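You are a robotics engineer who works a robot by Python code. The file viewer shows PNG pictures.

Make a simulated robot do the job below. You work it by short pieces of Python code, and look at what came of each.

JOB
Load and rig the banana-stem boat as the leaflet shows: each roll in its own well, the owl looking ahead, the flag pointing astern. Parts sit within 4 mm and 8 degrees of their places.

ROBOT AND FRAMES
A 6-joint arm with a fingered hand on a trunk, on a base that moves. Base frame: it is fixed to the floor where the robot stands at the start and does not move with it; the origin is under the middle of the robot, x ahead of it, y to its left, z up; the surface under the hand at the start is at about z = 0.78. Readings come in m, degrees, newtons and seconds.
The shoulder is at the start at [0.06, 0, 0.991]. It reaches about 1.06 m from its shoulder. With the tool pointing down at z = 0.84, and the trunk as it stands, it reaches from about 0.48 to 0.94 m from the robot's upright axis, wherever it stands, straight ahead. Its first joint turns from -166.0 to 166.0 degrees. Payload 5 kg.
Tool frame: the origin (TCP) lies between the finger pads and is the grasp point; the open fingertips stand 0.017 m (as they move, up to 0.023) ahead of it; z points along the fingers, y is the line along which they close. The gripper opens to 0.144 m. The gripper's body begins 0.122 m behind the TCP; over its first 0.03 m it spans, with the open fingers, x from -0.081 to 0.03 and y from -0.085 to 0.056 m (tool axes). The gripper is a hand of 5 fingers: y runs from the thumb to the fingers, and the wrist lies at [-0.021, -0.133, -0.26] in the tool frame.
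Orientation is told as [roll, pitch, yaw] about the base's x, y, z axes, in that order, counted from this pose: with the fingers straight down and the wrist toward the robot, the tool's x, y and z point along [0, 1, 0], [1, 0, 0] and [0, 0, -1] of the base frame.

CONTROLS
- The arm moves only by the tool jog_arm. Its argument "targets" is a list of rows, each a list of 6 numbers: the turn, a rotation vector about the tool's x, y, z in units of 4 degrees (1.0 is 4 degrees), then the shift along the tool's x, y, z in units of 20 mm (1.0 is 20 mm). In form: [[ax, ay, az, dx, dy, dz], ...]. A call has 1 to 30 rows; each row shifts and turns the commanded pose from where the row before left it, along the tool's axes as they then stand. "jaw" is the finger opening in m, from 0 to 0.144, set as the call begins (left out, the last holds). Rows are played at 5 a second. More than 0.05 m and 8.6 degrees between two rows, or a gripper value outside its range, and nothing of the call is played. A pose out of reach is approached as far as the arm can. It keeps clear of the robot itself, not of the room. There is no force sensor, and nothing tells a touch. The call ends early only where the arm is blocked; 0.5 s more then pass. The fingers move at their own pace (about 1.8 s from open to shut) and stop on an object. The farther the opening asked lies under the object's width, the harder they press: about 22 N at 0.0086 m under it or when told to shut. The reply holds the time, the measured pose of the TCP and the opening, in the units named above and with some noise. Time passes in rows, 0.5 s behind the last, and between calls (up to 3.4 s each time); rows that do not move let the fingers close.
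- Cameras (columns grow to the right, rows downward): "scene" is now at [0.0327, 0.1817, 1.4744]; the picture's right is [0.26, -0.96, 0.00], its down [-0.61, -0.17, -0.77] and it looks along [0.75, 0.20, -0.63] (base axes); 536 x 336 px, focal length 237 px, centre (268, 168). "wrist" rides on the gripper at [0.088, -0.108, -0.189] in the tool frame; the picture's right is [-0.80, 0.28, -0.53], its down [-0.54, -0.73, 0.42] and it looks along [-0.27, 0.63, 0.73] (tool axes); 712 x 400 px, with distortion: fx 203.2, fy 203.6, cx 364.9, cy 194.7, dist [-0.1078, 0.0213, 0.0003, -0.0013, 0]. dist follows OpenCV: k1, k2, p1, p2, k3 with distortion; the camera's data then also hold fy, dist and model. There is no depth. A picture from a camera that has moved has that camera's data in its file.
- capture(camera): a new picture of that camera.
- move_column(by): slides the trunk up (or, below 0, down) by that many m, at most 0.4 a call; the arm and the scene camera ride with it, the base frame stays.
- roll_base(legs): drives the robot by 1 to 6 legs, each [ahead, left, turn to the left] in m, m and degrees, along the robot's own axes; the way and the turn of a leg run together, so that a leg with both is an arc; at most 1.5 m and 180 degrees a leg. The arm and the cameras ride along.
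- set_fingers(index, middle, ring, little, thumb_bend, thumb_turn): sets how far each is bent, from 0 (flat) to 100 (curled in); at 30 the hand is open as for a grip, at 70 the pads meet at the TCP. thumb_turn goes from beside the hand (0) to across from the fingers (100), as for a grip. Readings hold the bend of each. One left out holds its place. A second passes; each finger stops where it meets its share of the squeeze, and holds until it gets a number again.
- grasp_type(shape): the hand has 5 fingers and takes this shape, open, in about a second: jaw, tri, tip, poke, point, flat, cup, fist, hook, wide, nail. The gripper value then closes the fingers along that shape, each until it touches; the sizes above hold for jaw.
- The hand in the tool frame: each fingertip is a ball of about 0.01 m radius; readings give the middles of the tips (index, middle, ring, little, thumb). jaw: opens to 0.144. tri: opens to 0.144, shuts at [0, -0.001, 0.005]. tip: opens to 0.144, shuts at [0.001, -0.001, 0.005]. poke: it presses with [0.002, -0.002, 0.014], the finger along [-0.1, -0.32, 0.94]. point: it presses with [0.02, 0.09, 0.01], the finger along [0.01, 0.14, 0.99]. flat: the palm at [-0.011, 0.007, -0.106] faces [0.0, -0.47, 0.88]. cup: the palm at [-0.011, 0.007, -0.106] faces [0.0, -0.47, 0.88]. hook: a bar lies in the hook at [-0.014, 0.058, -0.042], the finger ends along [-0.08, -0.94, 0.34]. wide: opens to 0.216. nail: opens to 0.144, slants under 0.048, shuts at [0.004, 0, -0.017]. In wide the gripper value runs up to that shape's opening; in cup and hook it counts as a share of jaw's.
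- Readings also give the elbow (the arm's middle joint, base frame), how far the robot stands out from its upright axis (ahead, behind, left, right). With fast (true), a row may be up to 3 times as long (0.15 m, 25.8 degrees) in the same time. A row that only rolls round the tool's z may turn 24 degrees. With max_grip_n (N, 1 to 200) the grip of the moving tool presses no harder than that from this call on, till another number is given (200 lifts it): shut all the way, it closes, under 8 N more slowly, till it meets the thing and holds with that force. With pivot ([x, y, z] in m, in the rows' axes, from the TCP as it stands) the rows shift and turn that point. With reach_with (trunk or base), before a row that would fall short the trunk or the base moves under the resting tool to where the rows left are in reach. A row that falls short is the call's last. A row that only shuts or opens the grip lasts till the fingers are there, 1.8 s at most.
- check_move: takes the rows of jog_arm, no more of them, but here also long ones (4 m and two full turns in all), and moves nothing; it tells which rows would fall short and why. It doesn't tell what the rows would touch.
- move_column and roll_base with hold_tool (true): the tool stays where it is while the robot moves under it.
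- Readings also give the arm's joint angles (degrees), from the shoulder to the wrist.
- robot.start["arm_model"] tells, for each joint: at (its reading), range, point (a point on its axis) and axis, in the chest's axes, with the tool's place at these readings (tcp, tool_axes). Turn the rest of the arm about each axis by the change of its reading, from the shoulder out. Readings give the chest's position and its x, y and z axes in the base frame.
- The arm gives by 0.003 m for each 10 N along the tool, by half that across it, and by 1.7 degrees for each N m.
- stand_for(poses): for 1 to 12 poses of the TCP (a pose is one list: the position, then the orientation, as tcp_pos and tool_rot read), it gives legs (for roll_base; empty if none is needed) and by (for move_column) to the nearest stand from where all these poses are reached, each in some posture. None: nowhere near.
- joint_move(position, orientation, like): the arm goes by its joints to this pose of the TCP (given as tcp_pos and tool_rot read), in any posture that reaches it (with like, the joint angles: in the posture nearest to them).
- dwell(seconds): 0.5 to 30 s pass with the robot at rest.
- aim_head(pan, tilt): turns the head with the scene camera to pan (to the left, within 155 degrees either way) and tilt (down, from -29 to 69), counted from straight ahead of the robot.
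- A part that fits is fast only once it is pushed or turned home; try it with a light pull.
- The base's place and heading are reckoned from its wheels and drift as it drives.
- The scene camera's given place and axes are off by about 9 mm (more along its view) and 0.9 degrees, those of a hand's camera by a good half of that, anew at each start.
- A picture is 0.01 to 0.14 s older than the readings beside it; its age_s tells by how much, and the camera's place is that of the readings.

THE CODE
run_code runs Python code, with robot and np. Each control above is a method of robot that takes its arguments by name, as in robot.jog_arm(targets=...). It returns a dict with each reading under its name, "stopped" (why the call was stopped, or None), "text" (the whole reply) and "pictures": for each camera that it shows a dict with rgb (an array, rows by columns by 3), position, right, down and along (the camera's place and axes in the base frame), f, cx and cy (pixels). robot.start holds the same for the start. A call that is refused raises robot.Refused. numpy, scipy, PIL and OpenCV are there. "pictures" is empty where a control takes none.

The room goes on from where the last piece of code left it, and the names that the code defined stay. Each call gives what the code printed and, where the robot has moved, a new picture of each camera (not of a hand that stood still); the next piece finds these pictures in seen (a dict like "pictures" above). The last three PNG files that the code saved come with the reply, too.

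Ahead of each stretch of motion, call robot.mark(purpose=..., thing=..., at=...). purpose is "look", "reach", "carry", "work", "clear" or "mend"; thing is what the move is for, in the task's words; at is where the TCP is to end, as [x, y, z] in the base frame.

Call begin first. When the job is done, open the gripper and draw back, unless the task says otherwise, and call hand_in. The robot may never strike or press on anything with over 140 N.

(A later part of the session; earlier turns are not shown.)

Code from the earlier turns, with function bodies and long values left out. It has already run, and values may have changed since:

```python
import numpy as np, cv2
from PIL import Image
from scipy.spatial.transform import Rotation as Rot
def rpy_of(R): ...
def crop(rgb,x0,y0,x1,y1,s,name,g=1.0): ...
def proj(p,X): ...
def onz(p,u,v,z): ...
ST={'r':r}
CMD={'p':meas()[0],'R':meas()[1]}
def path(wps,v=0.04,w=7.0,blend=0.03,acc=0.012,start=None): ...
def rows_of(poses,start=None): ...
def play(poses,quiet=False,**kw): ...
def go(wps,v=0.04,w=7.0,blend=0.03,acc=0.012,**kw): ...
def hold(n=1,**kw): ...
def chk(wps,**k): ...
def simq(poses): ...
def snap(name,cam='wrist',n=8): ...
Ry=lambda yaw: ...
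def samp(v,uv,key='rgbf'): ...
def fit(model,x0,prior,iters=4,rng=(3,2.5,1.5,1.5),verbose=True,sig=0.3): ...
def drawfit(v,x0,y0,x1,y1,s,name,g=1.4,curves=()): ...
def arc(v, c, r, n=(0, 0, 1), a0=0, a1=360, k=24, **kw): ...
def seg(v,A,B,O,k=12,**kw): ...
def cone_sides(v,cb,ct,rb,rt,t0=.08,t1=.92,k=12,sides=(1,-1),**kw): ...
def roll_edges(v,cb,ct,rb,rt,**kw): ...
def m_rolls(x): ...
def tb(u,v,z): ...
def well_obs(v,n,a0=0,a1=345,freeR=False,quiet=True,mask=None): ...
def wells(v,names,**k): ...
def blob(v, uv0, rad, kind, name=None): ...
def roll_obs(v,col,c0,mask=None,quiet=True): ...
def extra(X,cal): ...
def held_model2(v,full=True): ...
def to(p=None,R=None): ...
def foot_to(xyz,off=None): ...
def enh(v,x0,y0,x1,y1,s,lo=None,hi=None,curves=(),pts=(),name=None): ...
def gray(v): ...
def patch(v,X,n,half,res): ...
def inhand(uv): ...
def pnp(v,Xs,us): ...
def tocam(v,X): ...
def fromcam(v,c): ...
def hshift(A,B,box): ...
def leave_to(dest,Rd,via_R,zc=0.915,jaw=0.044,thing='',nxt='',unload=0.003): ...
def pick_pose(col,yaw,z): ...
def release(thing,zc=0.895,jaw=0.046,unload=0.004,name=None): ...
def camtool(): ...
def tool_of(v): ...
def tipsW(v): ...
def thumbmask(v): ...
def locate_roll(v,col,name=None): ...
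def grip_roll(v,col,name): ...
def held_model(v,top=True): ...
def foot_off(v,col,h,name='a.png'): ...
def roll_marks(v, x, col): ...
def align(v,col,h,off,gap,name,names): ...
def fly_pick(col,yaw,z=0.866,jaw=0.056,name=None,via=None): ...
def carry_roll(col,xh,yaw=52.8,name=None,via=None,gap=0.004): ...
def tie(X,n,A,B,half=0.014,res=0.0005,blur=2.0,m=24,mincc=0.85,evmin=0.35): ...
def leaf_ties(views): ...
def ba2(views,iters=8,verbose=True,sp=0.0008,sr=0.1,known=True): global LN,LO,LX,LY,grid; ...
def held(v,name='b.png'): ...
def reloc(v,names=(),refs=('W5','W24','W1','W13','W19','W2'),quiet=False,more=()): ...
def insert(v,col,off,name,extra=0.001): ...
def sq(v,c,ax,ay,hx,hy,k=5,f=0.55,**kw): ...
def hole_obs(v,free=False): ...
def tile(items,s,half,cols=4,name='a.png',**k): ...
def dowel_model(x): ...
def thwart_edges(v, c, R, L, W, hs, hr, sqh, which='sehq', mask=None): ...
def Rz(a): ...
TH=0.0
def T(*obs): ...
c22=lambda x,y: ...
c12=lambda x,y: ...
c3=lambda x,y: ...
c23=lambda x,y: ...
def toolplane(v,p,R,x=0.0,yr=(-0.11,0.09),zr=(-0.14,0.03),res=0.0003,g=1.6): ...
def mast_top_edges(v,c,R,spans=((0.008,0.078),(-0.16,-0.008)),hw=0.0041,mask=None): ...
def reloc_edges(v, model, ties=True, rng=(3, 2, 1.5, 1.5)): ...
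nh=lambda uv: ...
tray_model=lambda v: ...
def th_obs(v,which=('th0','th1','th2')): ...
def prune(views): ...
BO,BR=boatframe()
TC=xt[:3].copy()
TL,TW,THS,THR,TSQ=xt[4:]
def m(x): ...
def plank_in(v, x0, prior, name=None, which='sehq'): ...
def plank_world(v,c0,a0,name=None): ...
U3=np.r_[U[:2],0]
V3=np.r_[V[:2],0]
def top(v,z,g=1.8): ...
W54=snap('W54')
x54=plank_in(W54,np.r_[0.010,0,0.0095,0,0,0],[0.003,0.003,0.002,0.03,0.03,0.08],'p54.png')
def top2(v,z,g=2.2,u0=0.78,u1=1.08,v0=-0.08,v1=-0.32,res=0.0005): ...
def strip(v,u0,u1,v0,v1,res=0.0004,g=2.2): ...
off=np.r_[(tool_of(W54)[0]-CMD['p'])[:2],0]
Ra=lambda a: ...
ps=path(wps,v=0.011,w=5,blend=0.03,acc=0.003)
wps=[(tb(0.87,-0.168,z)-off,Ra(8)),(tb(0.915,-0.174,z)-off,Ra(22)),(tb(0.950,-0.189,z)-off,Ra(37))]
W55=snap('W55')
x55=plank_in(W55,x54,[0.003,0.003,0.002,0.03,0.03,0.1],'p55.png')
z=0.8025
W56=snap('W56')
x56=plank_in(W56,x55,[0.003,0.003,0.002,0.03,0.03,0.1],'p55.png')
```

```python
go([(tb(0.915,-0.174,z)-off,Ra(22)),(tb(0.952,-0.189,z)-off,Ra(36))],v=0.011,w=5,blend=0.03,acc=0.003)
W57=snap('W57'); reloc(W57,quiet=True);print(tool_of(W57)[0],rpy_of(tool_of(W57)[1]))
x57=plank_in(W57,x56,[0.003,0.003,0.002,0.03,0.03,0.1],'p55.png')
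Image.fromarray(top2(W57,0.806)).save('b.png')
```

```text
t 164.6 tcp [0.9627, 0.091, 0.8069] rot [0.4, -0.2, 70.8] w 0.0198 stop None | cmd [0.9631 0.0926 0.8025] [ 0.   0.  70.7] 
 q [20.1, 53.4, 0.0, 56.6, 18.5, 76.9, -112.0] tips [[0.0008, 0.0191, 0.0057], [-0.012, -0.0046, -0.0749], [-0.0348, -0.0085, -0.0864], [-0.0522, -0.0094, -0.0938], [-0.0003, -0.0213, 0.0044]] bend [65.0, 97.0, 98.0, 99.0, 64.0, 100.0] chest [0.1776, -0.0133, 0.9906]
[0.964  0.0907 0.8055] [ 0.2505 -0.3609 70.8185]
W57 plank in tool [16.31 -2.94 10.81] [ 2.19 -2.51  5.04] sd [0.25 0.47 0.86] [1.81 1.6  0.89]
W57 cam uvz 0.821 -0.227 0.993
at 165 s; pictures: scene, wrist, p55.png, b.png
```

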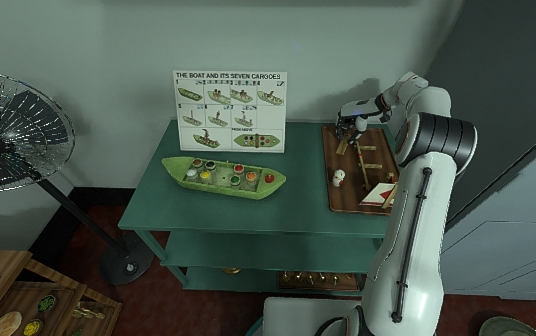

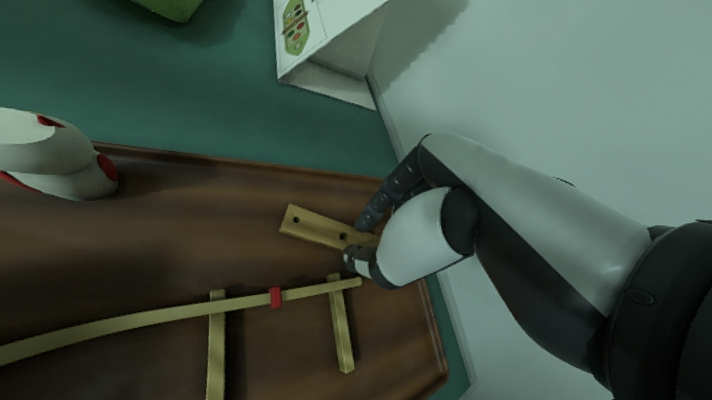

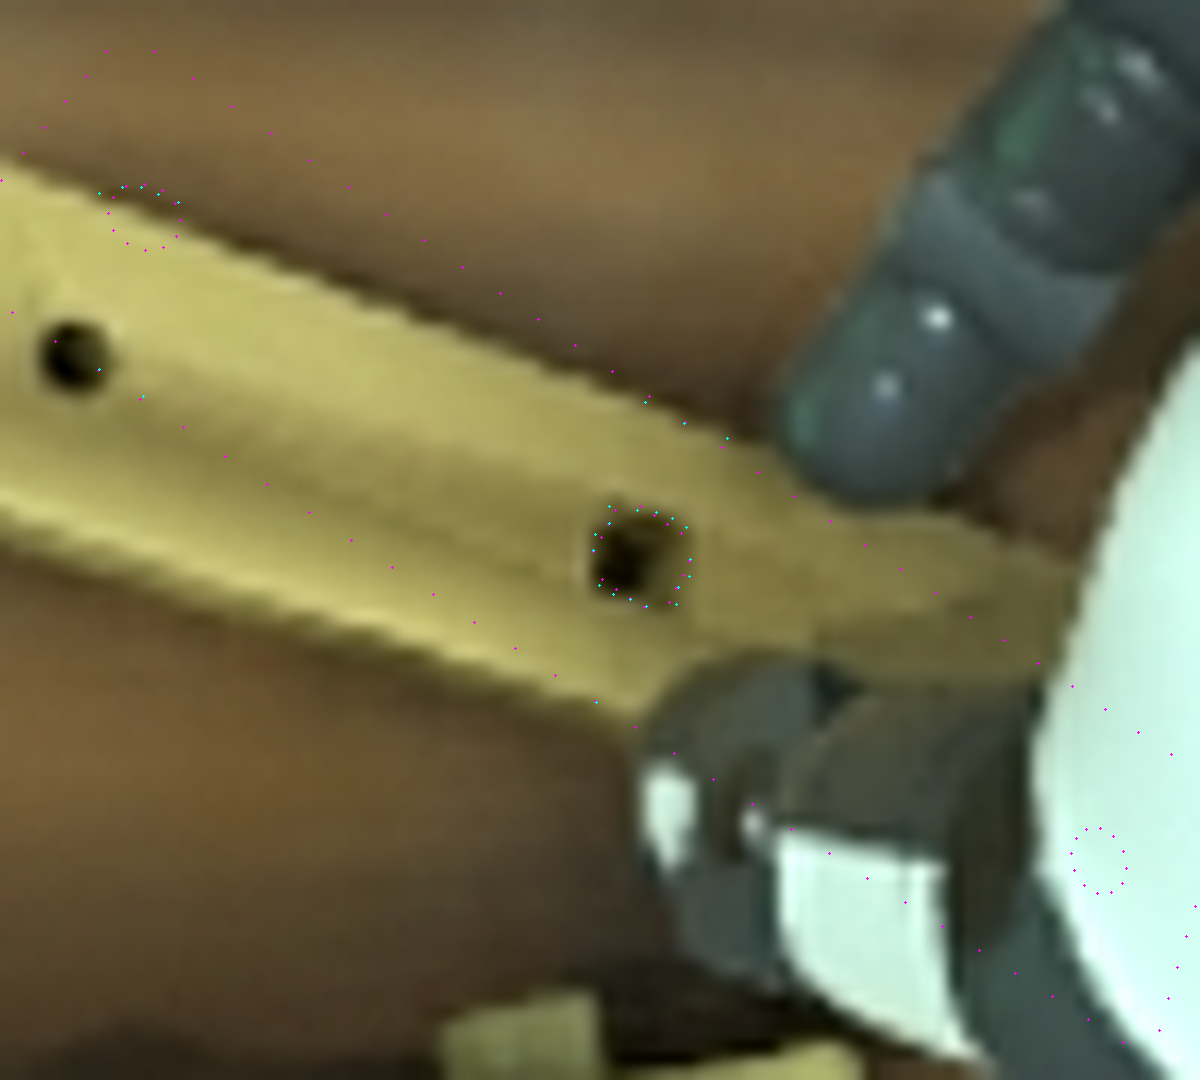

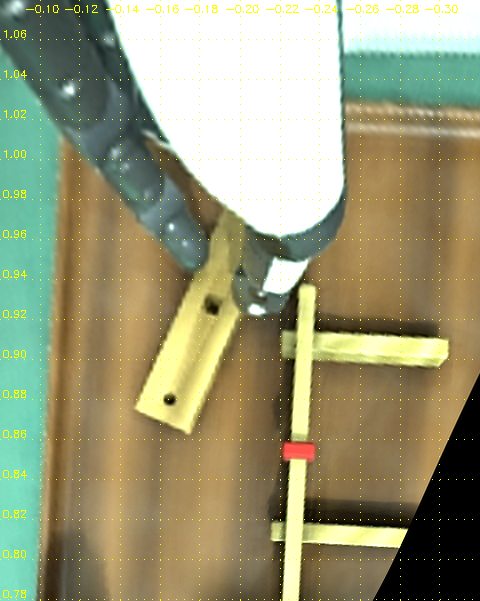

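```python
c0=onz(W57,343.2,236.3,TC[2]);h0=onz(W57,296.2,219.7,TC[2]);a0=np.arctan2(*(c0-h0)[[1,0]])
TC4,TA4=plank_world(W57,c0,a0,'a.png');a4=np.array([np.cos(TA4),np.sin(TA4),0]);b4=np.array([-a4[1],a4[0],0])
uv=lambda X:np.round([X@U3,X@V3],4)
FH=TC4+THS*a4;print('centre',uv(TC4),'far hole',uv(FH),'alpha',16.7-np.degrees(TA4),'given cam diff',W57['position']-W57['pos0'])
foot=onz(W57,361,280.5,0.806);print('foot',uv(foot),'dist along plank from far hole',(foot-FH)@a4,(foot-FH)@b4)
Rn=Ry(90+np.degrees(TA4))
print(simq([(np.r_[FH[:2],0.83],Rn),(np.r_[FH[:2],0.781],Rn)]).round(1))
chk([(np.r_[FH[:2],0.83],Rn),(np.r_[FH[:2],0.780],Rn)])
```

```text
fit [ 0.9478  0.0938 -0.1297] sd*1e3 [0.11 0.11 2.77] n 54 mad px 0.17
centre [ 0.9347 -0.183 ] far hole [ 0.9851 -0.2056] alpha 24.131398077838906 given cam diff [ 0.0053  0.0016 -0.0019]
foot [ 0.937  -0.2332] dist along plank from far hole -0.032608275879867255 -0.044846181879892276
[[  20.2   76.3   11.8    3.5  105.8 -119.8    0. ]
 [  20.1   79.9   11.8    4.9  102.9 -120.5    0. ]]
6 would fall short: row 4 (row 4: the arm is stretched; short by 0.014 m and 2.0 degrees; no clear posture reaches the last pose from here; it does with the base 0.1 m ahead and 0.0 to the left; it does with the tool turned by [-2.0, -15.0, 0.0] degrees about the base axes; with reach_with the robot looks for a place from which the rows are in reach)
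fingertips at the last pose, as now bent (base frame): [[1.004, 0.105, 0.775], [1.014, 0.079, 0.855], [1.037, 0.072, 0.866], [1.053, 0.069, 0.874], [1.0, 0.065, 0.776]]
at 165 s; pictures: scene, wrist, a.png
```

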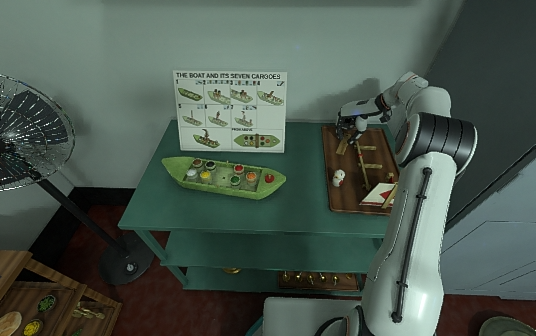

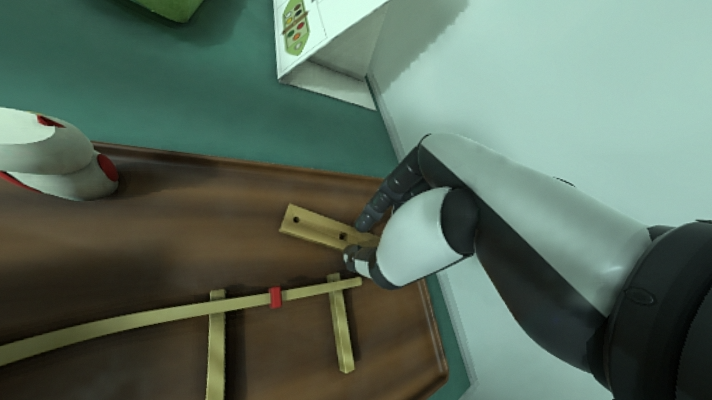

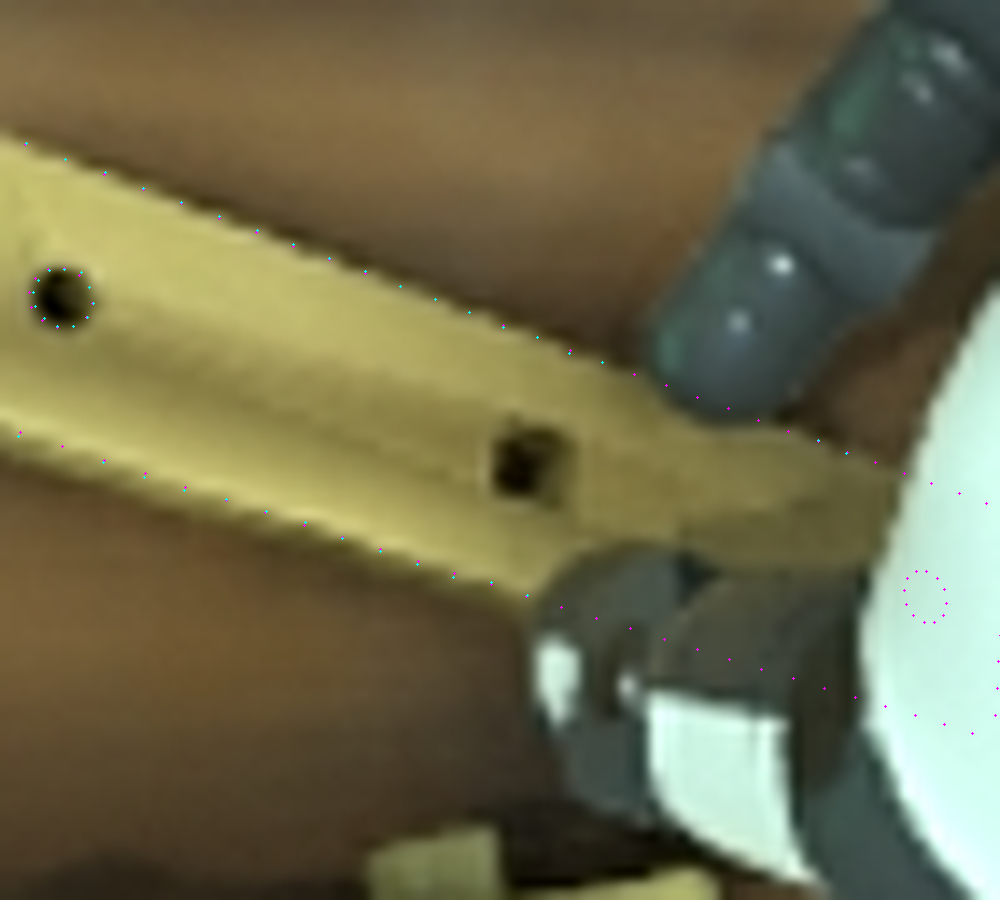

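```python
go([(tb(0.956,-0.189,z)-off,Ra(54))],v=0.011,w=5,acc=0.003)
W58=snap('W58'); reloc(W58,quiet=True);print(tool_of(W58)[0],rpy_of(tool_of(W58)[1]))
for da in (0.0,):
    uv0=proj(W58,TC4)[0];print(uv0)
crop(W58['rgbf'],260,170,400,310,8,'a.png',1.6)
```

```text
t 166.3 tcp [0.9682, 0.092, 0.8072] rot [0.1, 0.2, 53.1] w 0.0198 stop None | cmd [0.967  0.0938 0.8025] [ 0.   0.  52.7] 
 q [18.8, 46.5, 0.0, 68.5, 24.7, 58.3, -93.6] tips [[0.0009, 0.0184, 0.0052], [-0.012, -0.0046, -0.0749], [-0.0348, -0.0085, -0.0864], [-0.0522, -0.0094, -0.0938], [-0.0017, -0.0214, 0.0043]] bend [65.0, 97.0, 98.0, 99.0, 64.0, 100.0] chest [0.1772, -0.0133, 0.9906]
[0.9687 0.0921 0.8058] [ 0.0876  0.2269 53.0743]
[339.3172 242.4229]
at 166 s; pictures: scene, wrist, a.png
```

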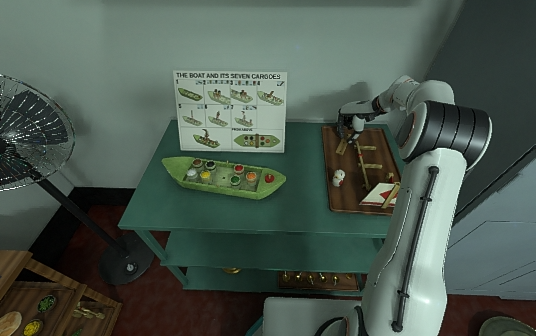

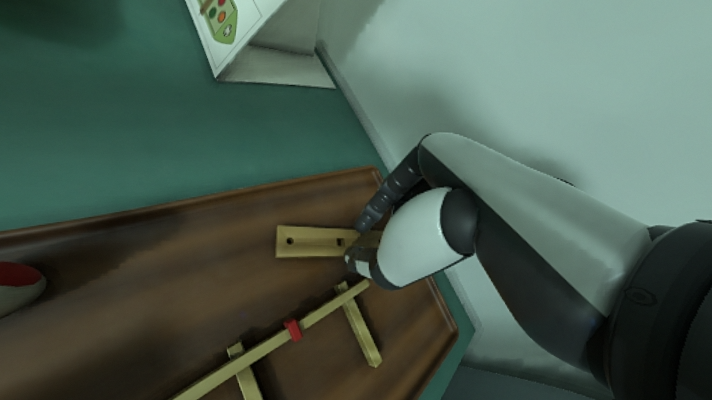

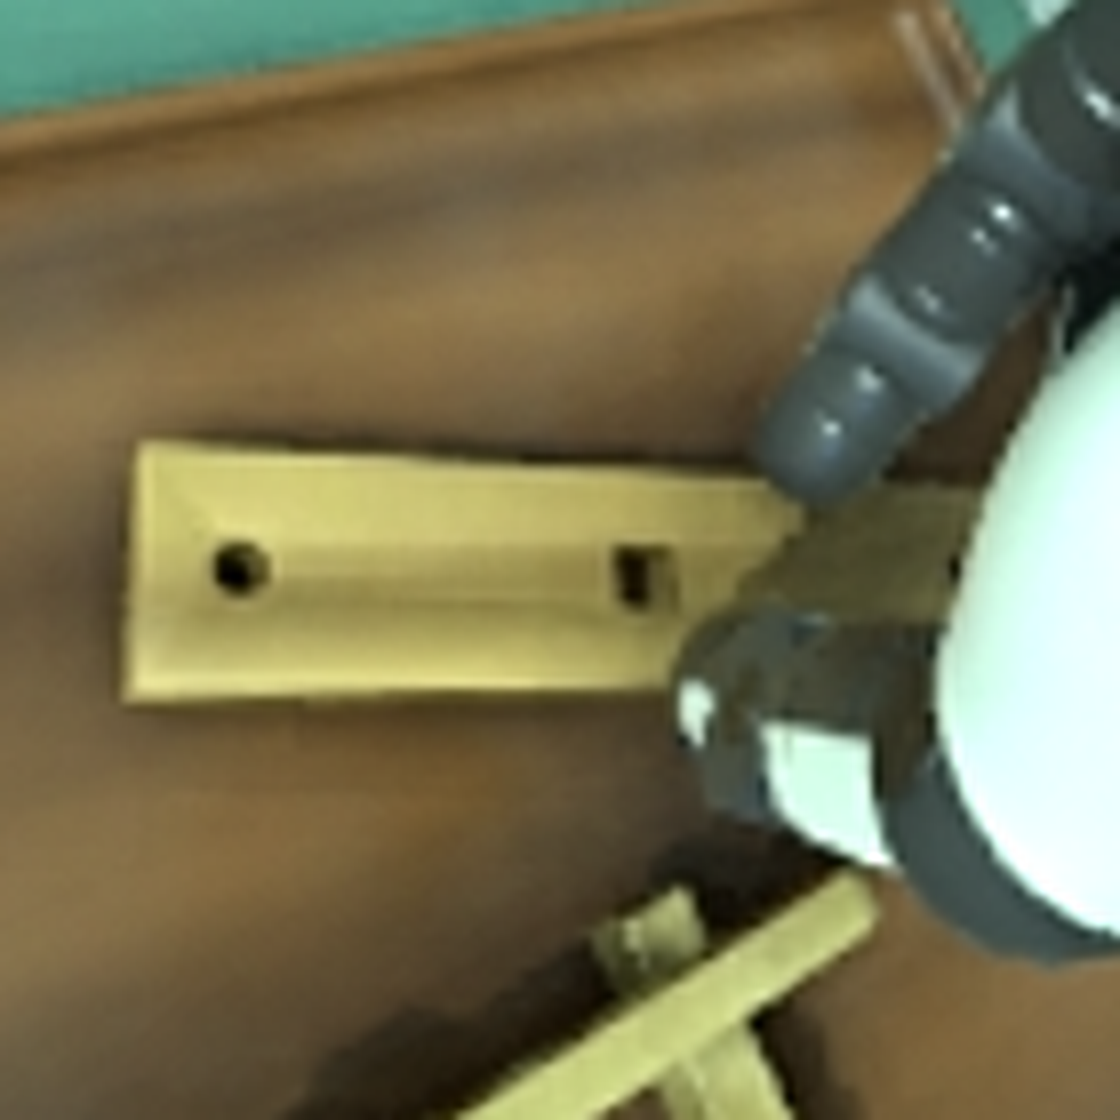

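```python
c0=onz(W58,340.8,242.2,TC[2]);h0=onz(W58,290.1,241.1,TC[2]);a0=np.arctan2(*(c0-h0)[[1,0]])
TC4,TA4=plank_world(W58,c0,a0,'a.png');a4=np.array([np.cos(TA4),np.sin(TA4),0]);b4=np.array([-a4[1],a4[0],0])
FH=TC4+THS*a4;print('centre',uv(TC4),'far hole',uv(FH),'alpha',16.7-np.degrees(TA4),'given cam diff',W58['position']-W58['pos0'])
foot=onz(W58,368,281.5,0.806);print('foot',uv(foot),'dist along plank from far hole',(foot-FH)@a4,(foot-FH)@b4)
for s,dy,pit in ((0,0,0),(0.005,0,0),(0.01,0,0),(0.005,4,0),(0.005,0,4),(0.005,0,6)):
    Rn=Ry(90+np.degrees(TA4)-dy)@Rot.from_rotvec([0,np.radians(pit),0]).as_matrix();P=FH-s*a4-off
    print(s,dy,pit,Rn[:,2].round(2),simq([(np.r_[P[:2],0.83],Rn),(np.r_[P[:2],0.781],Rn)])[:,2].round(1))
    chk([(np.r_[P[:2],0.83],Rn),(np.r_[P[:2],0.780],Rn)])
```

```text
fit [ 0.949   0.0941 -0.1498] sd*1e3 [0.12 0.12 3.08] n 53 mad px 0.23
centre [ 0.936  -0.1831] far hole [ 0.9859 -0.2067] alpha 25.281508001649875 given cam diff [ 0.0059 -0.0005 -0.0024]
foot [ 0.9367 -0.2328] dist along plank from far hole -0.03339436578800913 -0.04455862019709412
0 0 0 [ 0.  0. -1.] [11.8 11.8]
9 every row is in reach
fingertips at the last pose, as now bent (base frame): [[1.003, 0.102, 0.775], [1.012, 0.078, 0.855], [1.035, 0.07, 0.866], [1.051, 0.067, 0.874], [0.999, 0.063, 0.776]]
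0.005 0 0 [ 0.  0. -1.] [11.8 20.4]
9 every row is in reach
fingertips at the last pose, as now bent (base frame): [[0.998, 0.103, 0.775], [1.007, 0.078, 0.855], [1.029, 0.071, 0.866], [1.046, 0.067, 0.874], [0.994, 0.064, 0.776]]
0.01 0 0 [ 0.  0. -1.] [20.8 27.5]
9 every row is in reach
fingertips at the last pose, as now bent (base frame): [[0.993, 0.104, 0.775], [1.002, 0.079, 0.855], [1.025, 0.072, 0.866], [1.041, 0.068, 0.874], [0.989, 0.065, 0.776]]
0.005 4 0 [ 0.  0. -1.] [27.  31.7]
8 every row is in reach
fingertips at the last pose, as now bent (base frame): [[0.999, 0.103, 0.775], [1.007, 0.078, 0.855], [1.028, 0.069, 0.866], [1.045, 0.064, 0.874], [0.993, 0.064, 0.776]]
0.005 0 4 [-0.07  0.01 -1.  ] [11.8 11.8]
9 would fall short: row 6 (row 6: the arm is stretched; short by 0.004 m and 4.0 degrees; no clear posture reaches the last pose from here; it does with the base 0.1 m ahead and 0.0 to the left; it does with the tool turned by [18.0, -24.0, -2.0] degrees about the base axes; with reach_with the robot looks for a place from which the rows are in reach)
fingertips at the last pose, as now bent (base frame): [[0.998, 0.103, 0.775], [1.012, 0.078, 0.854], [1.035, 0.07, 0.863], [1.053, 0.066, 0.87], [0.994, 0.064, 0.776]]
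0.005 0 6 [-0.1   0.02 -0.99] [11.8 11.8]
9 would fall short: row 6, 7 (row 6: the arm is stretched; short by 0.006 m and 6.0 degrees; no clear posture reaches the last pose from here; it does with the base 0.1 m ahead and 0.0 to the left; it does with the tool turned by [18.0, -24.0, -2.0] degrees about the base axes; with reach_with the robot looks for a place from which the rows are in reach)
fingertips at the last pose, as now bent (base frame): [[0.997, 0.103, 0.775], [1.015, 0.077, 0.854], [1.038, 0.07, 0.862], [1.056, 0.066, 0.868], [0.994, 0.064, 0.776]]
at 166 s; pictures: scene, wrist, a.png
```

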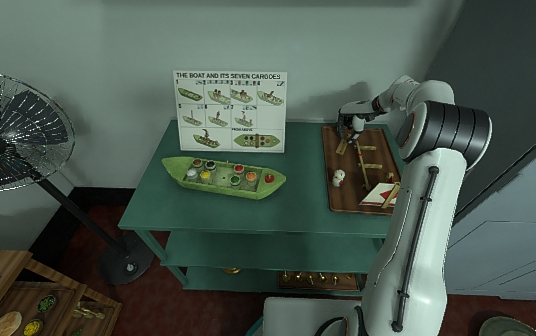

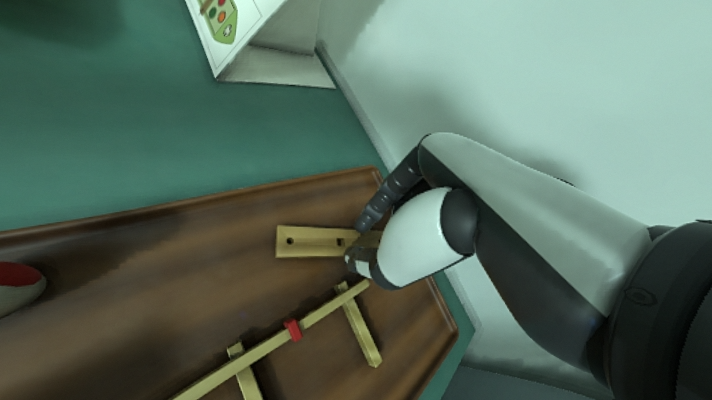

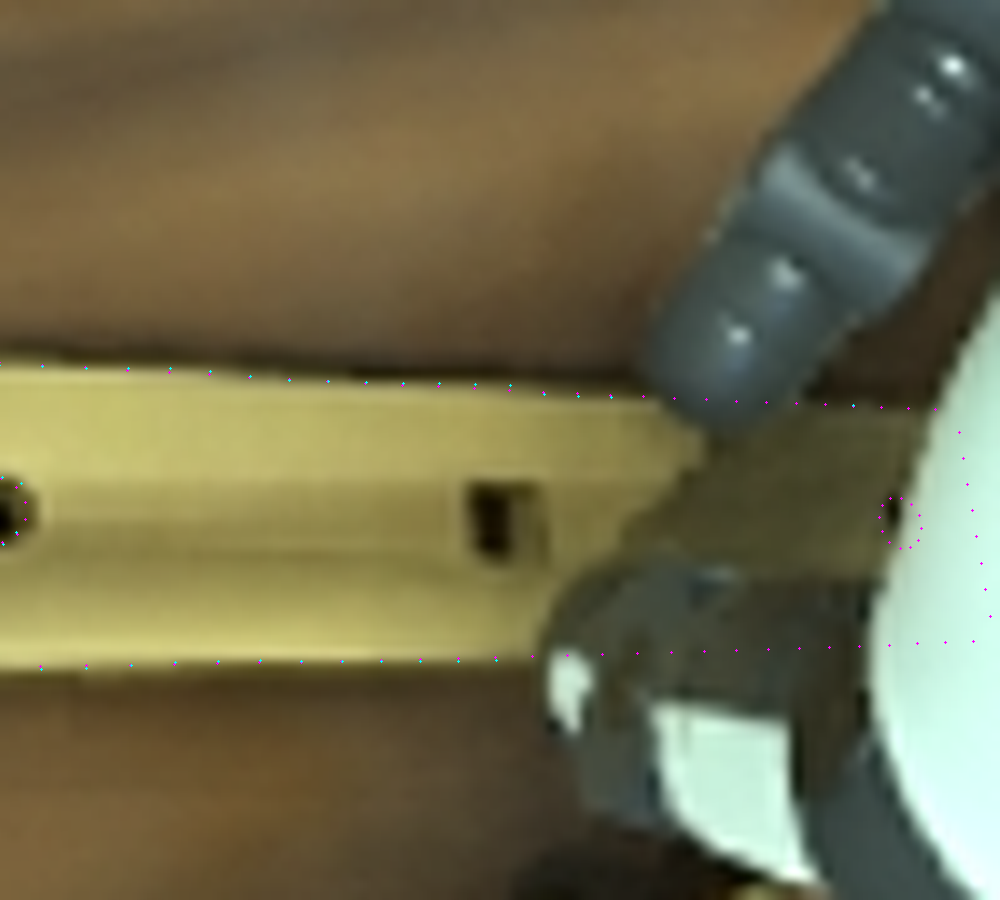

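```python
Rn=Ry(90+np.degrees(TA4)-3)@Rot.from_rotvec([0,np.radians(-2.0),0]).as_matrix()
Ptrue=FH-0.002*a4          # where the tips' middle is to stand
tipmid=np.array([0.0023,-0.0009,-0.010])
Pn=Ptrue-Rn@tipmid-np.array([0.0017,-0.0005,0])
print(simq([(np.r_[Pn[:2],0.828],Rn),(np.r_[Pn[:2],0.781],Rn)]).round(1))
robot.mark(purpose="mend",thing="cross-plank (thwart): grip anew with the nails",at=[float(Pn[0]),float(Pn[1]),0.782])
p=CMD['p'].copy();R=CMD['R'];s=(p+[0,0,0.0045],R)
play([(p+[0,0,0.003],R),s]+path([(p+[0,0,0.019],R,0.01),(np.r_[Pn[:2],0.828],Rn)],v=0.02,start=s,blend=0.008,acc=0.006),jaw=0.032)
r=robot.grasp_type(shape='nail');ST['r']=r
W59=snap('W59'); reloc(W59,quiet=True);print(tool_of(W59)[0],rpy_of(tool_of(W59)[1]))
TC5,TA5=plank_world(W59,TC4,TA4,'a.png');print(TC5-TC4,np.degrees(TA5-TA4))
```

```text
[[  20.    68.2   26.9    8.2   95.4 -116.7    0. ]
 [  20.    69.3   31.5   11.4   89.5 -117.9    0. ]]
t 168.8 tcp [1.0037, 0.0859, 0.8286] rot [-1.8, 0.0, 78.3] w 0.0303 stop None | cmd [1.0028 0.087  0.828 ] [-2.   0.  78.4] 
 q [20.2, 69.1, 0.0, 24.9, 7.6, 96.8, -116.6] tips [[0.0001, 0.0267, 0.0056], [-0.0119, -0.006, -0.0666], [-0.0351, -0.0103, -0.0786], [-0.0519, -0.0118, -0.0881], [-0.0007, -0.0281, 0.0033]] bend [60.0, 93.0, 95.0, 96.0, 61.0, 100.0] chest [0.1782, -0.0133, 0.9906]
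[1.0058 0.0855 0.8278] [-1.7042 -0.073  78.2885]
fit [ 0.9495  0.0942 -0.1515] sd*1e3 [0.08 0.05 1.28] n 100 mad px 0.12
[0.0004 0.0001 0.    ] -0.09900663599995345
at 170 s; pictures: scene, wrist, a.png
```

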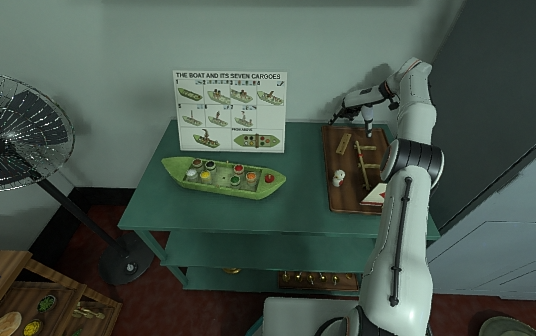

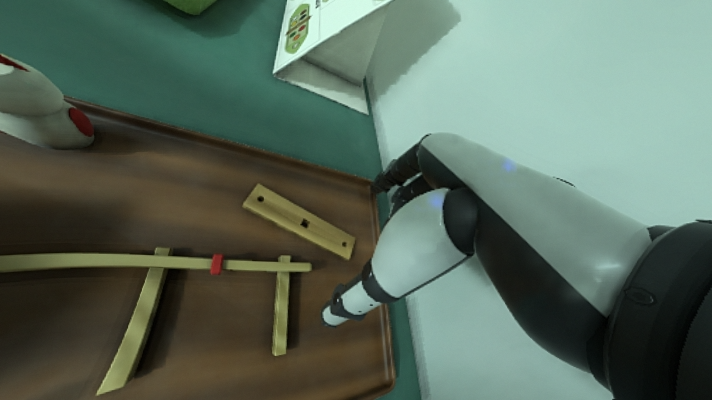

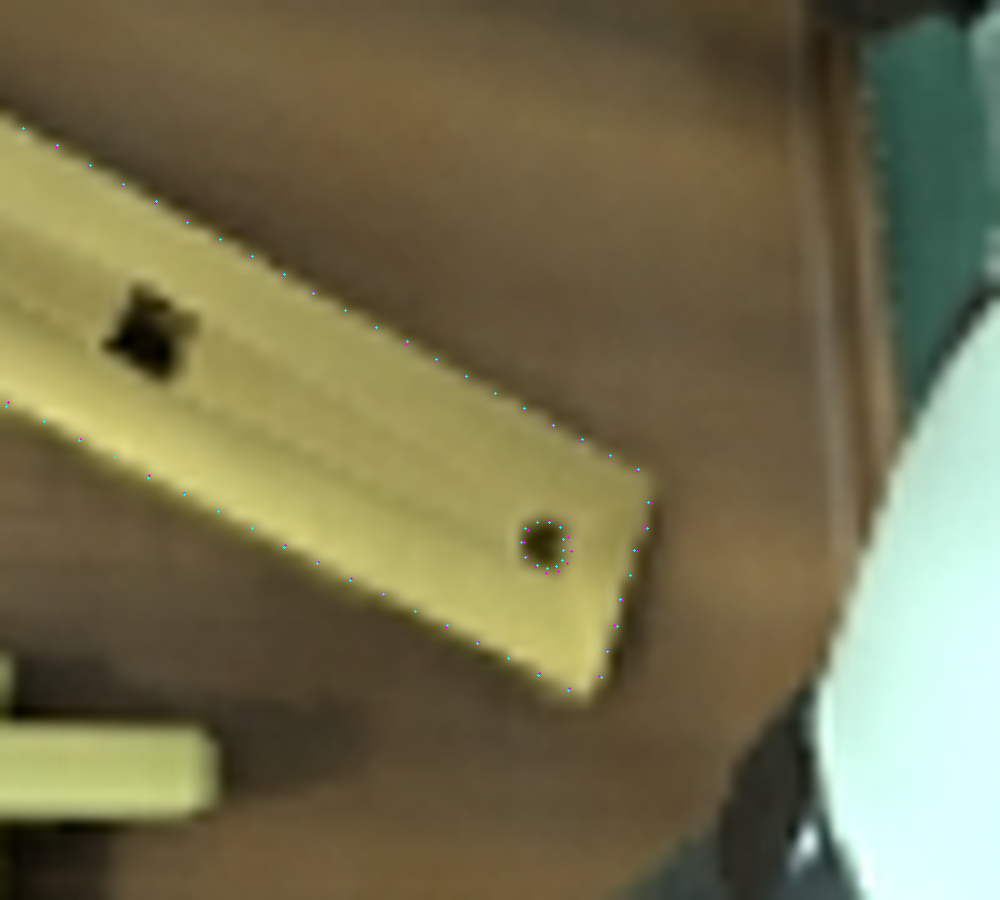

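```python
x=fit(lambda x:thwart_edges(W59,np.r_[x[:2],TC[2]],Rz(x[2]),x[3],x[4],x[5],x[6],x[7],'sehq'),np.r_[TC5[:2],TA5,TL,TW,THS,THR,TSQ],[.004,.004,.05,.002,.002,.002,.001,.001],rng=(2,1.5,1.2))
print('old',TL,TW,THS,THR,TSQ,TH)
a5=np.array([np.cos(TA5),np.sin(TA5),0]);FH=TC5+0.055*a5
offn=tool_of(W59)[0]-CMD['p'];print(offn)
Pn=FH-0.002*a5-Rn@tipmid-offn*[.8,.8,0]
s=(CMD['p'].copy(),CMD['R'])
play([s]*4+path([(np.r_[Pn[:2],0.815],Rn,0.006),(np.r_[Pn[:2],0.790],Rn,0.008)],blend=0.005,acc=0.003),jaw=0.04,max_grip_n=5)
W60=snap('W60'); reloc(W60,quiet=True);p,R=tool_of(W60);print(p,rpy_of(R))
TC6,TA6=plank_world(W60,TC5,TA5,'a.png');print(TC6-TC5,np.degrees(TA6-TA5))
tw=tipsW(W60)[[0,4]];print('tips in plank frame',((tw-TC6)@Rz(TA6)*1e3).round(1))
```

```text
fit [ 0.9494  0.0942 -0.1513  0.067   0.0151  0.0549  0.0031  0.0041] sd*1e3 [0.09 0.05 1.23 0.12 0.05 0.15 0.11 0.15] n 116 mad px 0.13
old 0.06715283705901763 0.014973350457664989 0.0552641108371865 0.0032627263432100134 0.004353109604771067 0.0
[ 0.003  -0.0015 -0.0002]
t 173.5 tcp [1.0017, 0.0857, 0.791] rot [-1.7, 0.0, 78.3] w 0.0406 stop None | cmd [1.0022 0.0878 0.79  ] [-2.   0.  78.4] 
 q [20.2, 68.8, 0.0, 30.8, 10.7, 90.9, -117.6] tips [[0.0021, 0.0298, -0.0159], [-0.0119, -0.006, -0.0666], [-0.0352, -0.0103, -0.0784], [-0.0511, -0.0122, -0.0886], [0.0028, -0.031, -0.0169]] bend [70.0, 93.0, 95.0, 96.0, 48.0, 100.0] chest [0.1782, -0.0133, 0.9906]
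[1.0044 0.0853 0.7894] [-1.6247 -0.0709 78.3093]
fit [ 0.9498  0.0937 -0.1508] sd*1e3 [0.08 0.05 1.23] n 95 mad px 0.13
[ 0.0003 -0.0005  0.    ] 0.03910103679620001
tips in plank frame [[ 54.3  29.8  11.7]
 [ 50.3 -30.8  12.6]]
at 174 s; pictures: scene, wrist, a.png
```

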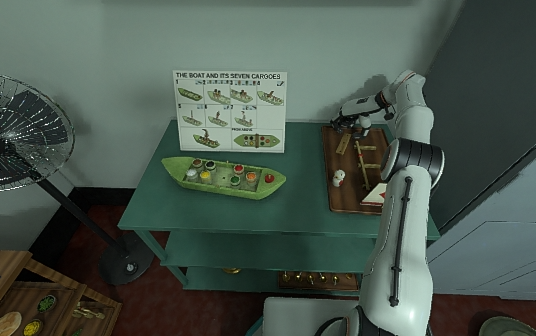

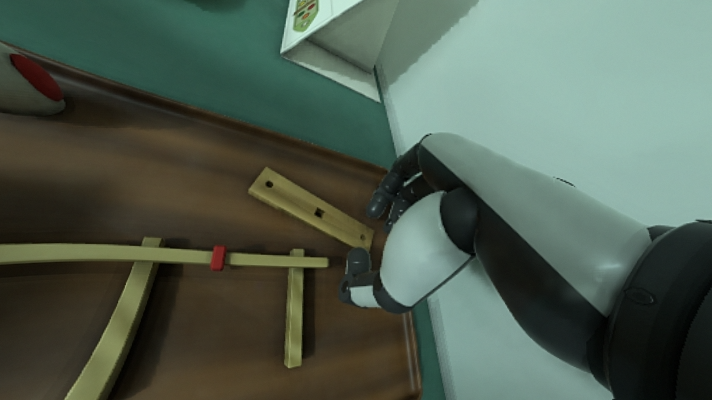

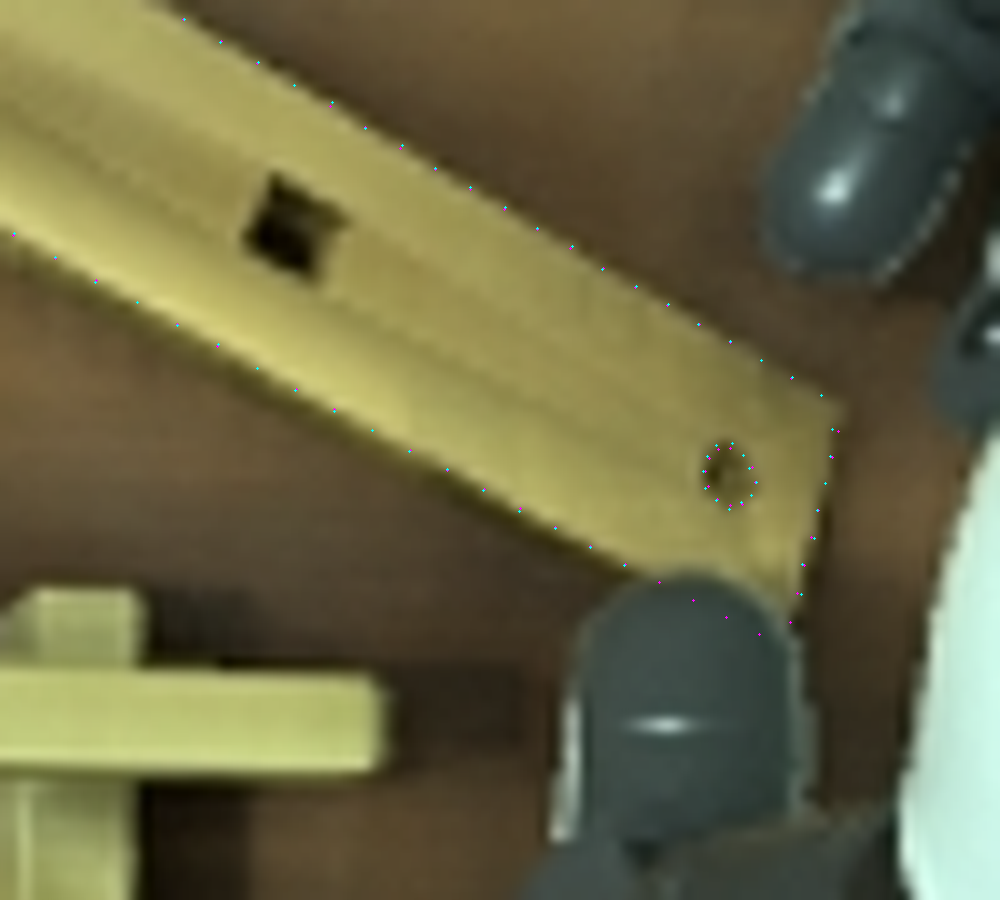

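```python
Rn2=Rz(np.radians(1.5))@Rn
P=CMD['p']+0.002*a5+0.0004*np.array([-a5[1],a5[0],0])
go([(np.r_[P[:2],0.779],Rn2)],v=0.004,acc=0.002)
W61=snap('W61'); reloc(W61,quiet=True);p,R=tool_of(W61);print(p,rpy_of(R))
TC6,TA6=plank_world(W61,TC5,TA5,'a.png');print(TC6-TC5,np.degrees(TA6-TA5))
tw=tipsW(W61)[[0,4]];print('tips in plank frame',((tw-TC6)@Rz(TA6)*1e3).round(1))
```

```text
t 174.6 tcp [1.0044, 0.0864, 0.7807] rot [-1.8, -0.3, 79.8] w 0.0408 stop None | cmd [1.0043 0.0879 0.779 ] [-2.  -0.  79.9] 
 q [20.2, 71.7, 0.0, 27.0, 10.1, 92.9, -119.1] tips [[0.0025, 0.0295, -0.0175], [-0.0119, -0.006, -0.0666], [-0.0352, -0.0103, -0.0784], [-0.0511, -0.0122, -0.0886], [0.0028, -0.031, -0.0169]] bend [70.0, 93.0, 95.0, 96.0, 48.0, 100.0] chest [0.1781, -0.0133, 0.9906]
[1.0061 0.0868 0.7795] [-1.8775 -0.3949 79.7333]
fit [ 0.9497  0.0942 -0.1506] sd*1e3 [0.07 0.05 1.12] n 94 mad px 0.10
[0.0002 0.     0.    ] 0.05429730432711902
tips in plank frame [[ 54.7  30.6   3.5]
 [ 52.7 -29.9   2.5]]
at 175 s; pictures: scene, wrist, a.png
```

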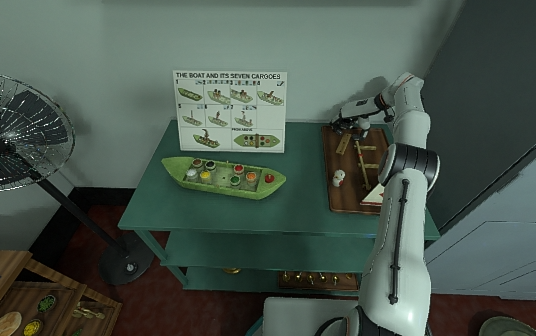

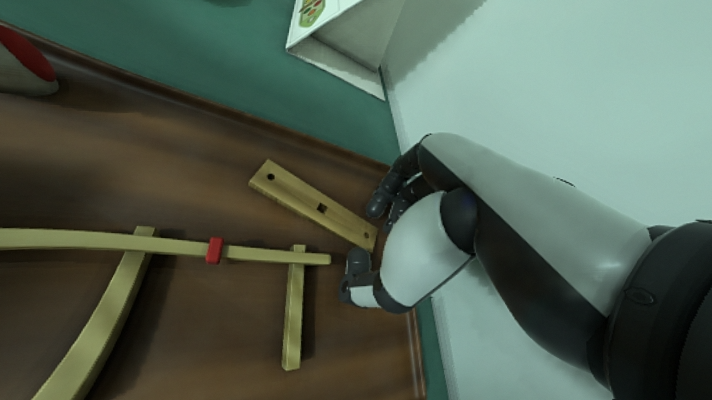

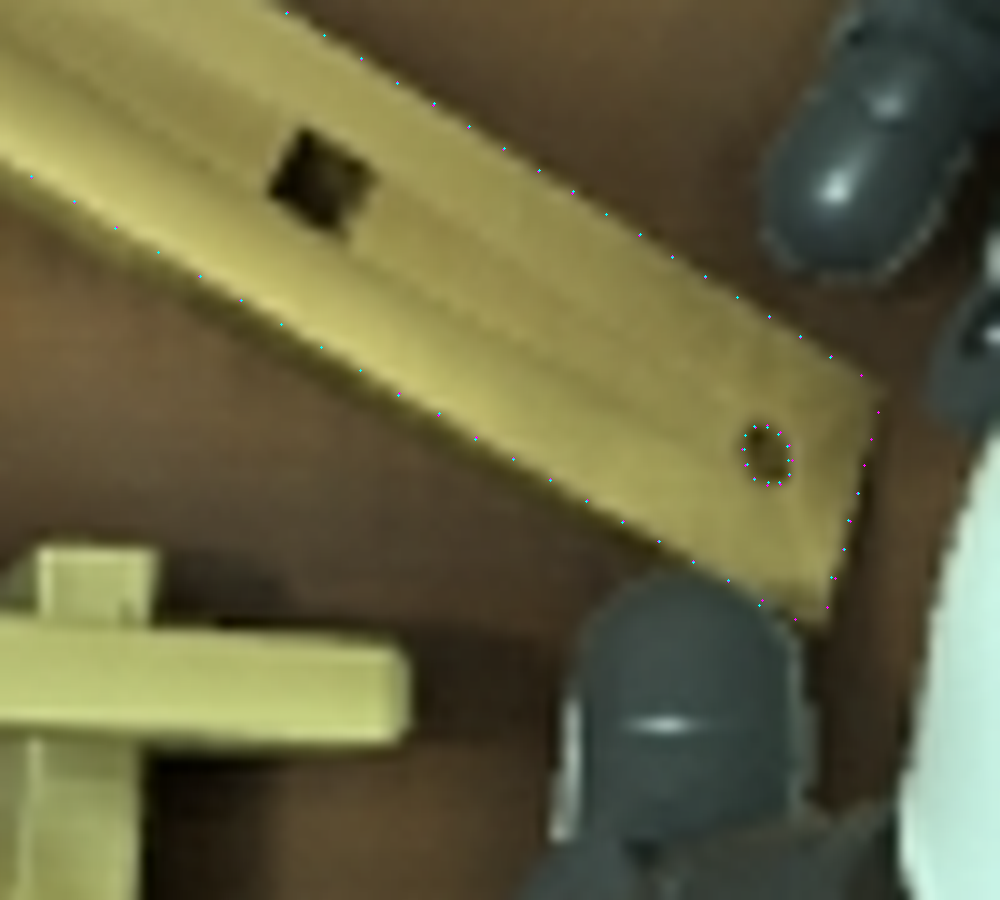

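```python
p=CMD['p']-[0,0,0.0015];R=CMD['R']
play([(p,R)]*7,jaw=0.0,max_grip_n=5)
W62=snap('W62'); reloc(W62,quiet=True);p,R=tool_of(W62);print(p,rpy_of(R))
def plank_in2(v,x0,prior,name=None,rng=(3,2.5,1.5,1.2),box=(240,150,400,280)):
    p,R=tool_of(v);tp=proj(v,tipsW(v)[[0,4]]);ip=proj(v,p+R@(v['tips'][0]+[0,0.015,-0.004]))[0]
    mask=lambda uv:(np.linalg.norm(uv-tp[0],axis=1)>11)&(np.linalg.norm(uv-tp[1],axis=1)>14)&(np.linalg.norm(uv-ip,axis=1)>10)&(uv[:,0]<382)
    def m(x):
        A=R@Rot.from_rotvec(x[3:]).as_matrix()@np.diag([1,-1,-1.]);return thwart_edges(v,p+R@x[:3],A,TL,TW,0.055,THR,TSQ,'sehq',mask)
    x=fit(m,x0,prior,rng=rng,verbose=False);print(v['name'],'plank in tool',(x[:3]*1e3).round(2),np.degrees(x[3:]).round(2),'sd',(fit.sd[:3]*1e3).round(2),np.degrees(fit.sd[3:]).round(2))
    if name: drawfit(v,*box,8,name,g=1.5)
    return x
def intool(v,c,ang):
    p,R=tool_of(v);A=Rz(ang)@np.diag([-1,-1,1.]);return np.r_[R.T@(c-p),Rot.from_matrix(R.T@A@np.diag([1,-1,-1.])).as_rotvec()]
x0=intool(W62,TC6,TA6);print((x0[:3]*1e3).round(1),np.degrees(x0[3:]).round(1))
x62=plank_in2(W62,x0,[0.003,0.003,0.002,0.08,0.05,0.08],'a.png')
```

```text
t 176.5 tcp [1.0049, 0.086, 0.7802] rot [-1.9, -0.1, 79.8] w 0.026 stop None | cmd [1.0043 0.0879 0.7775] [-2.  -0.  79.9] 
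 q [20.1, 71.6, 0.0, 27.1, 10.0, 92.7, -119.1] tips [[0.0048, 0.0217, -0.0171], [-0.0126, -0.0046, -0.0795], [-0.0356, -0.0093, -0.0886], [-0.0503, -0.0098, -0.0965], [0.003, -0.0235, -0.0182]] bend [72.0, 99.0, 100.0, 100.0, 48.0, 100.0] chest [0.1781, -0.0133, 0.9906]
[1.0064 0.0867 0.7791] [-1.9962 -0.1558 79.7069]
[ 56.5  -2.7 -16.6] [ 0.1  2.  -1.7]
W62 plank in tool [ 57.77  -2.01 -16.53] [-0.    1.8  -2.67] sd [0.1  0.16 0.27] [0.39 0.34 0.21]
at 176 s; pictures: scene, wrist, a.png
```

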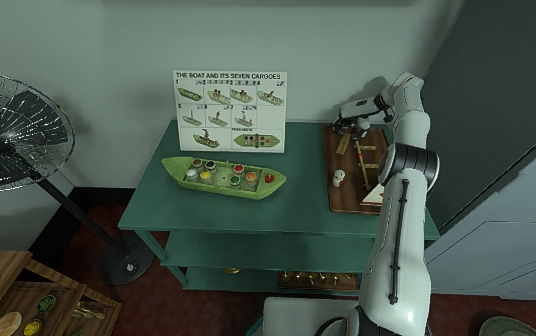

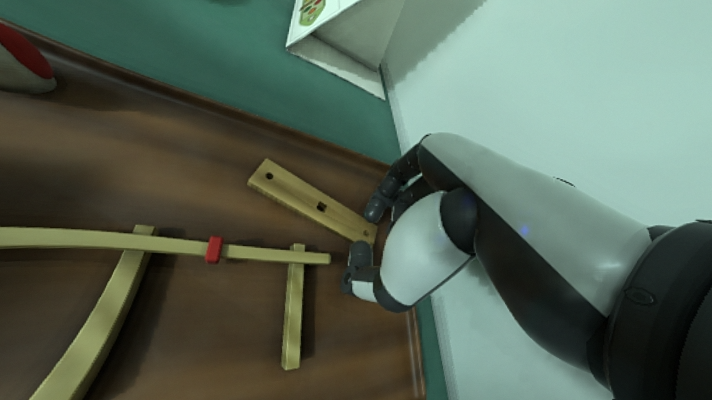

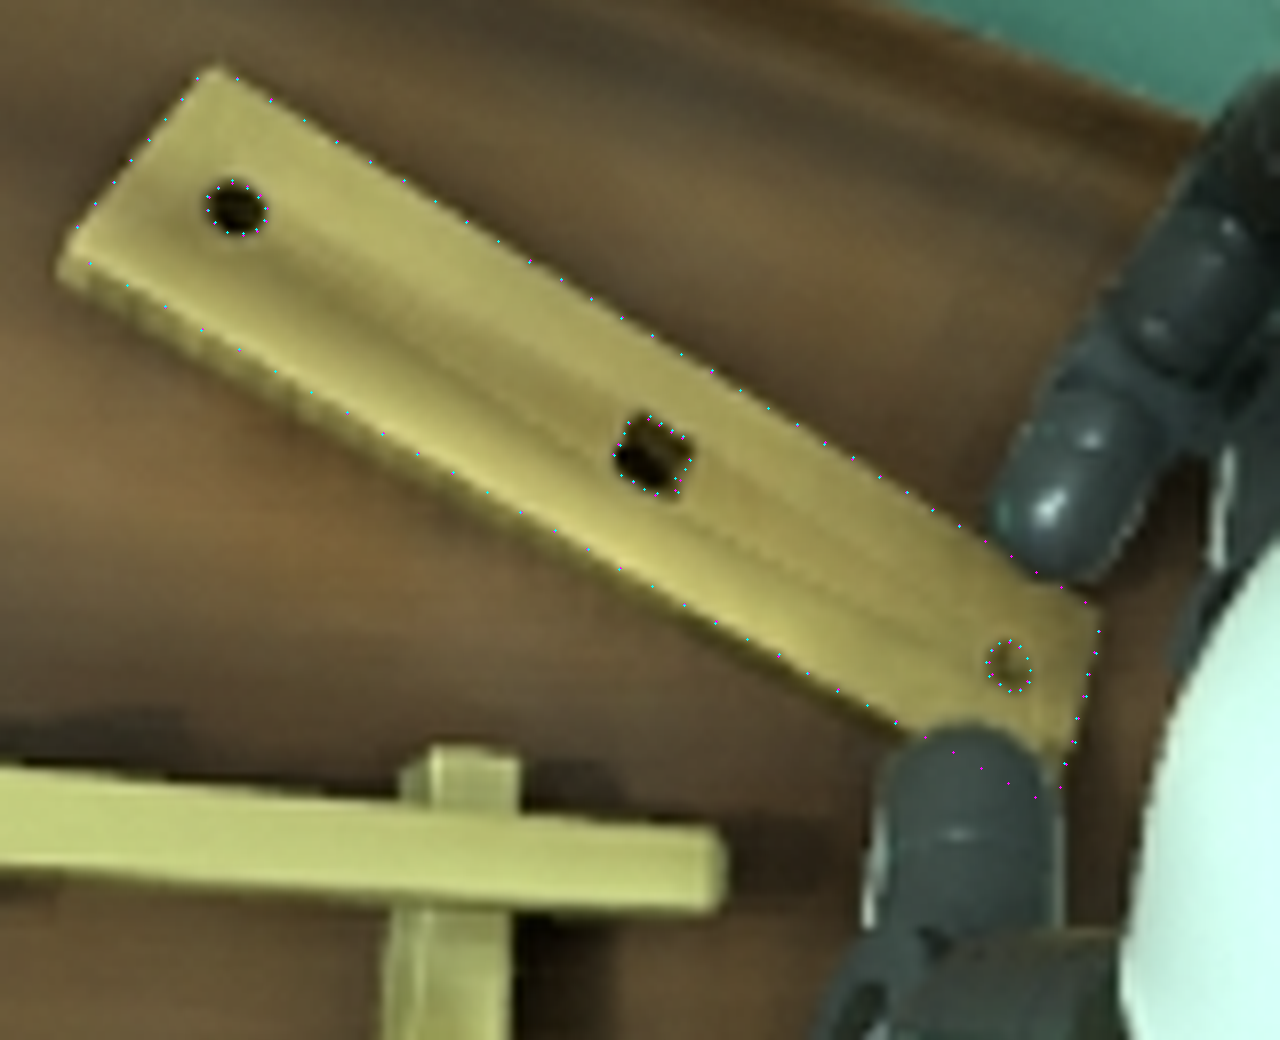

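```python
robot.mark(purpose="carry",thing="cross-plank (thwart)",at=[float(x) for x in (BO+0.055*BR[:,1])[:2]]+[0.82])
p=CMD['p'].copy();R=CMD['R']
play([(p+[0,0,dz],R) for dz in (0.004,0.011,0.018,0.022)])
W63=snap('W63'); reloc(W63,quiet=True)
x63=plank_in2(W63,x62,[0.003,0.003,0.004,0.08,0.1,0.08],'a.png',rng=(5,4,3,2,1.2))
```

```text
t 177.8 tcp [1.0057, 0.0866, 0.7996] rot [-1.9, 0.0, 79.8] w 0.0249 stop None | cmd [1.0043 0.0879 0.7995] [-2.  -0.  79.9] 
 q [20.1, 70.9, 0.0, 25.6, 8.6, 95.0, -118.6] tips [[0.0029, 0.02, -0.0172], [-0.0122, -0.0034, -0.0807], [-0.0355, -0.0077, -0.0912], [-0.0519, -0.0078, -0.0977], [0.003, -0.0235, -0.0182]] bend [72.0, 100.0, 100.0, 100.0, 48.0, 100.0] chest [0.1782, -0.0133, 0.9905]
W63 plank in tool [58.24 -2.65 -6.64] [-5.65 -6.08 -2.49] sd [0.11 0.14 0.24] [0.5  0.35 0.18]
at 178 s; pictures: scene, wrist, a.png
```

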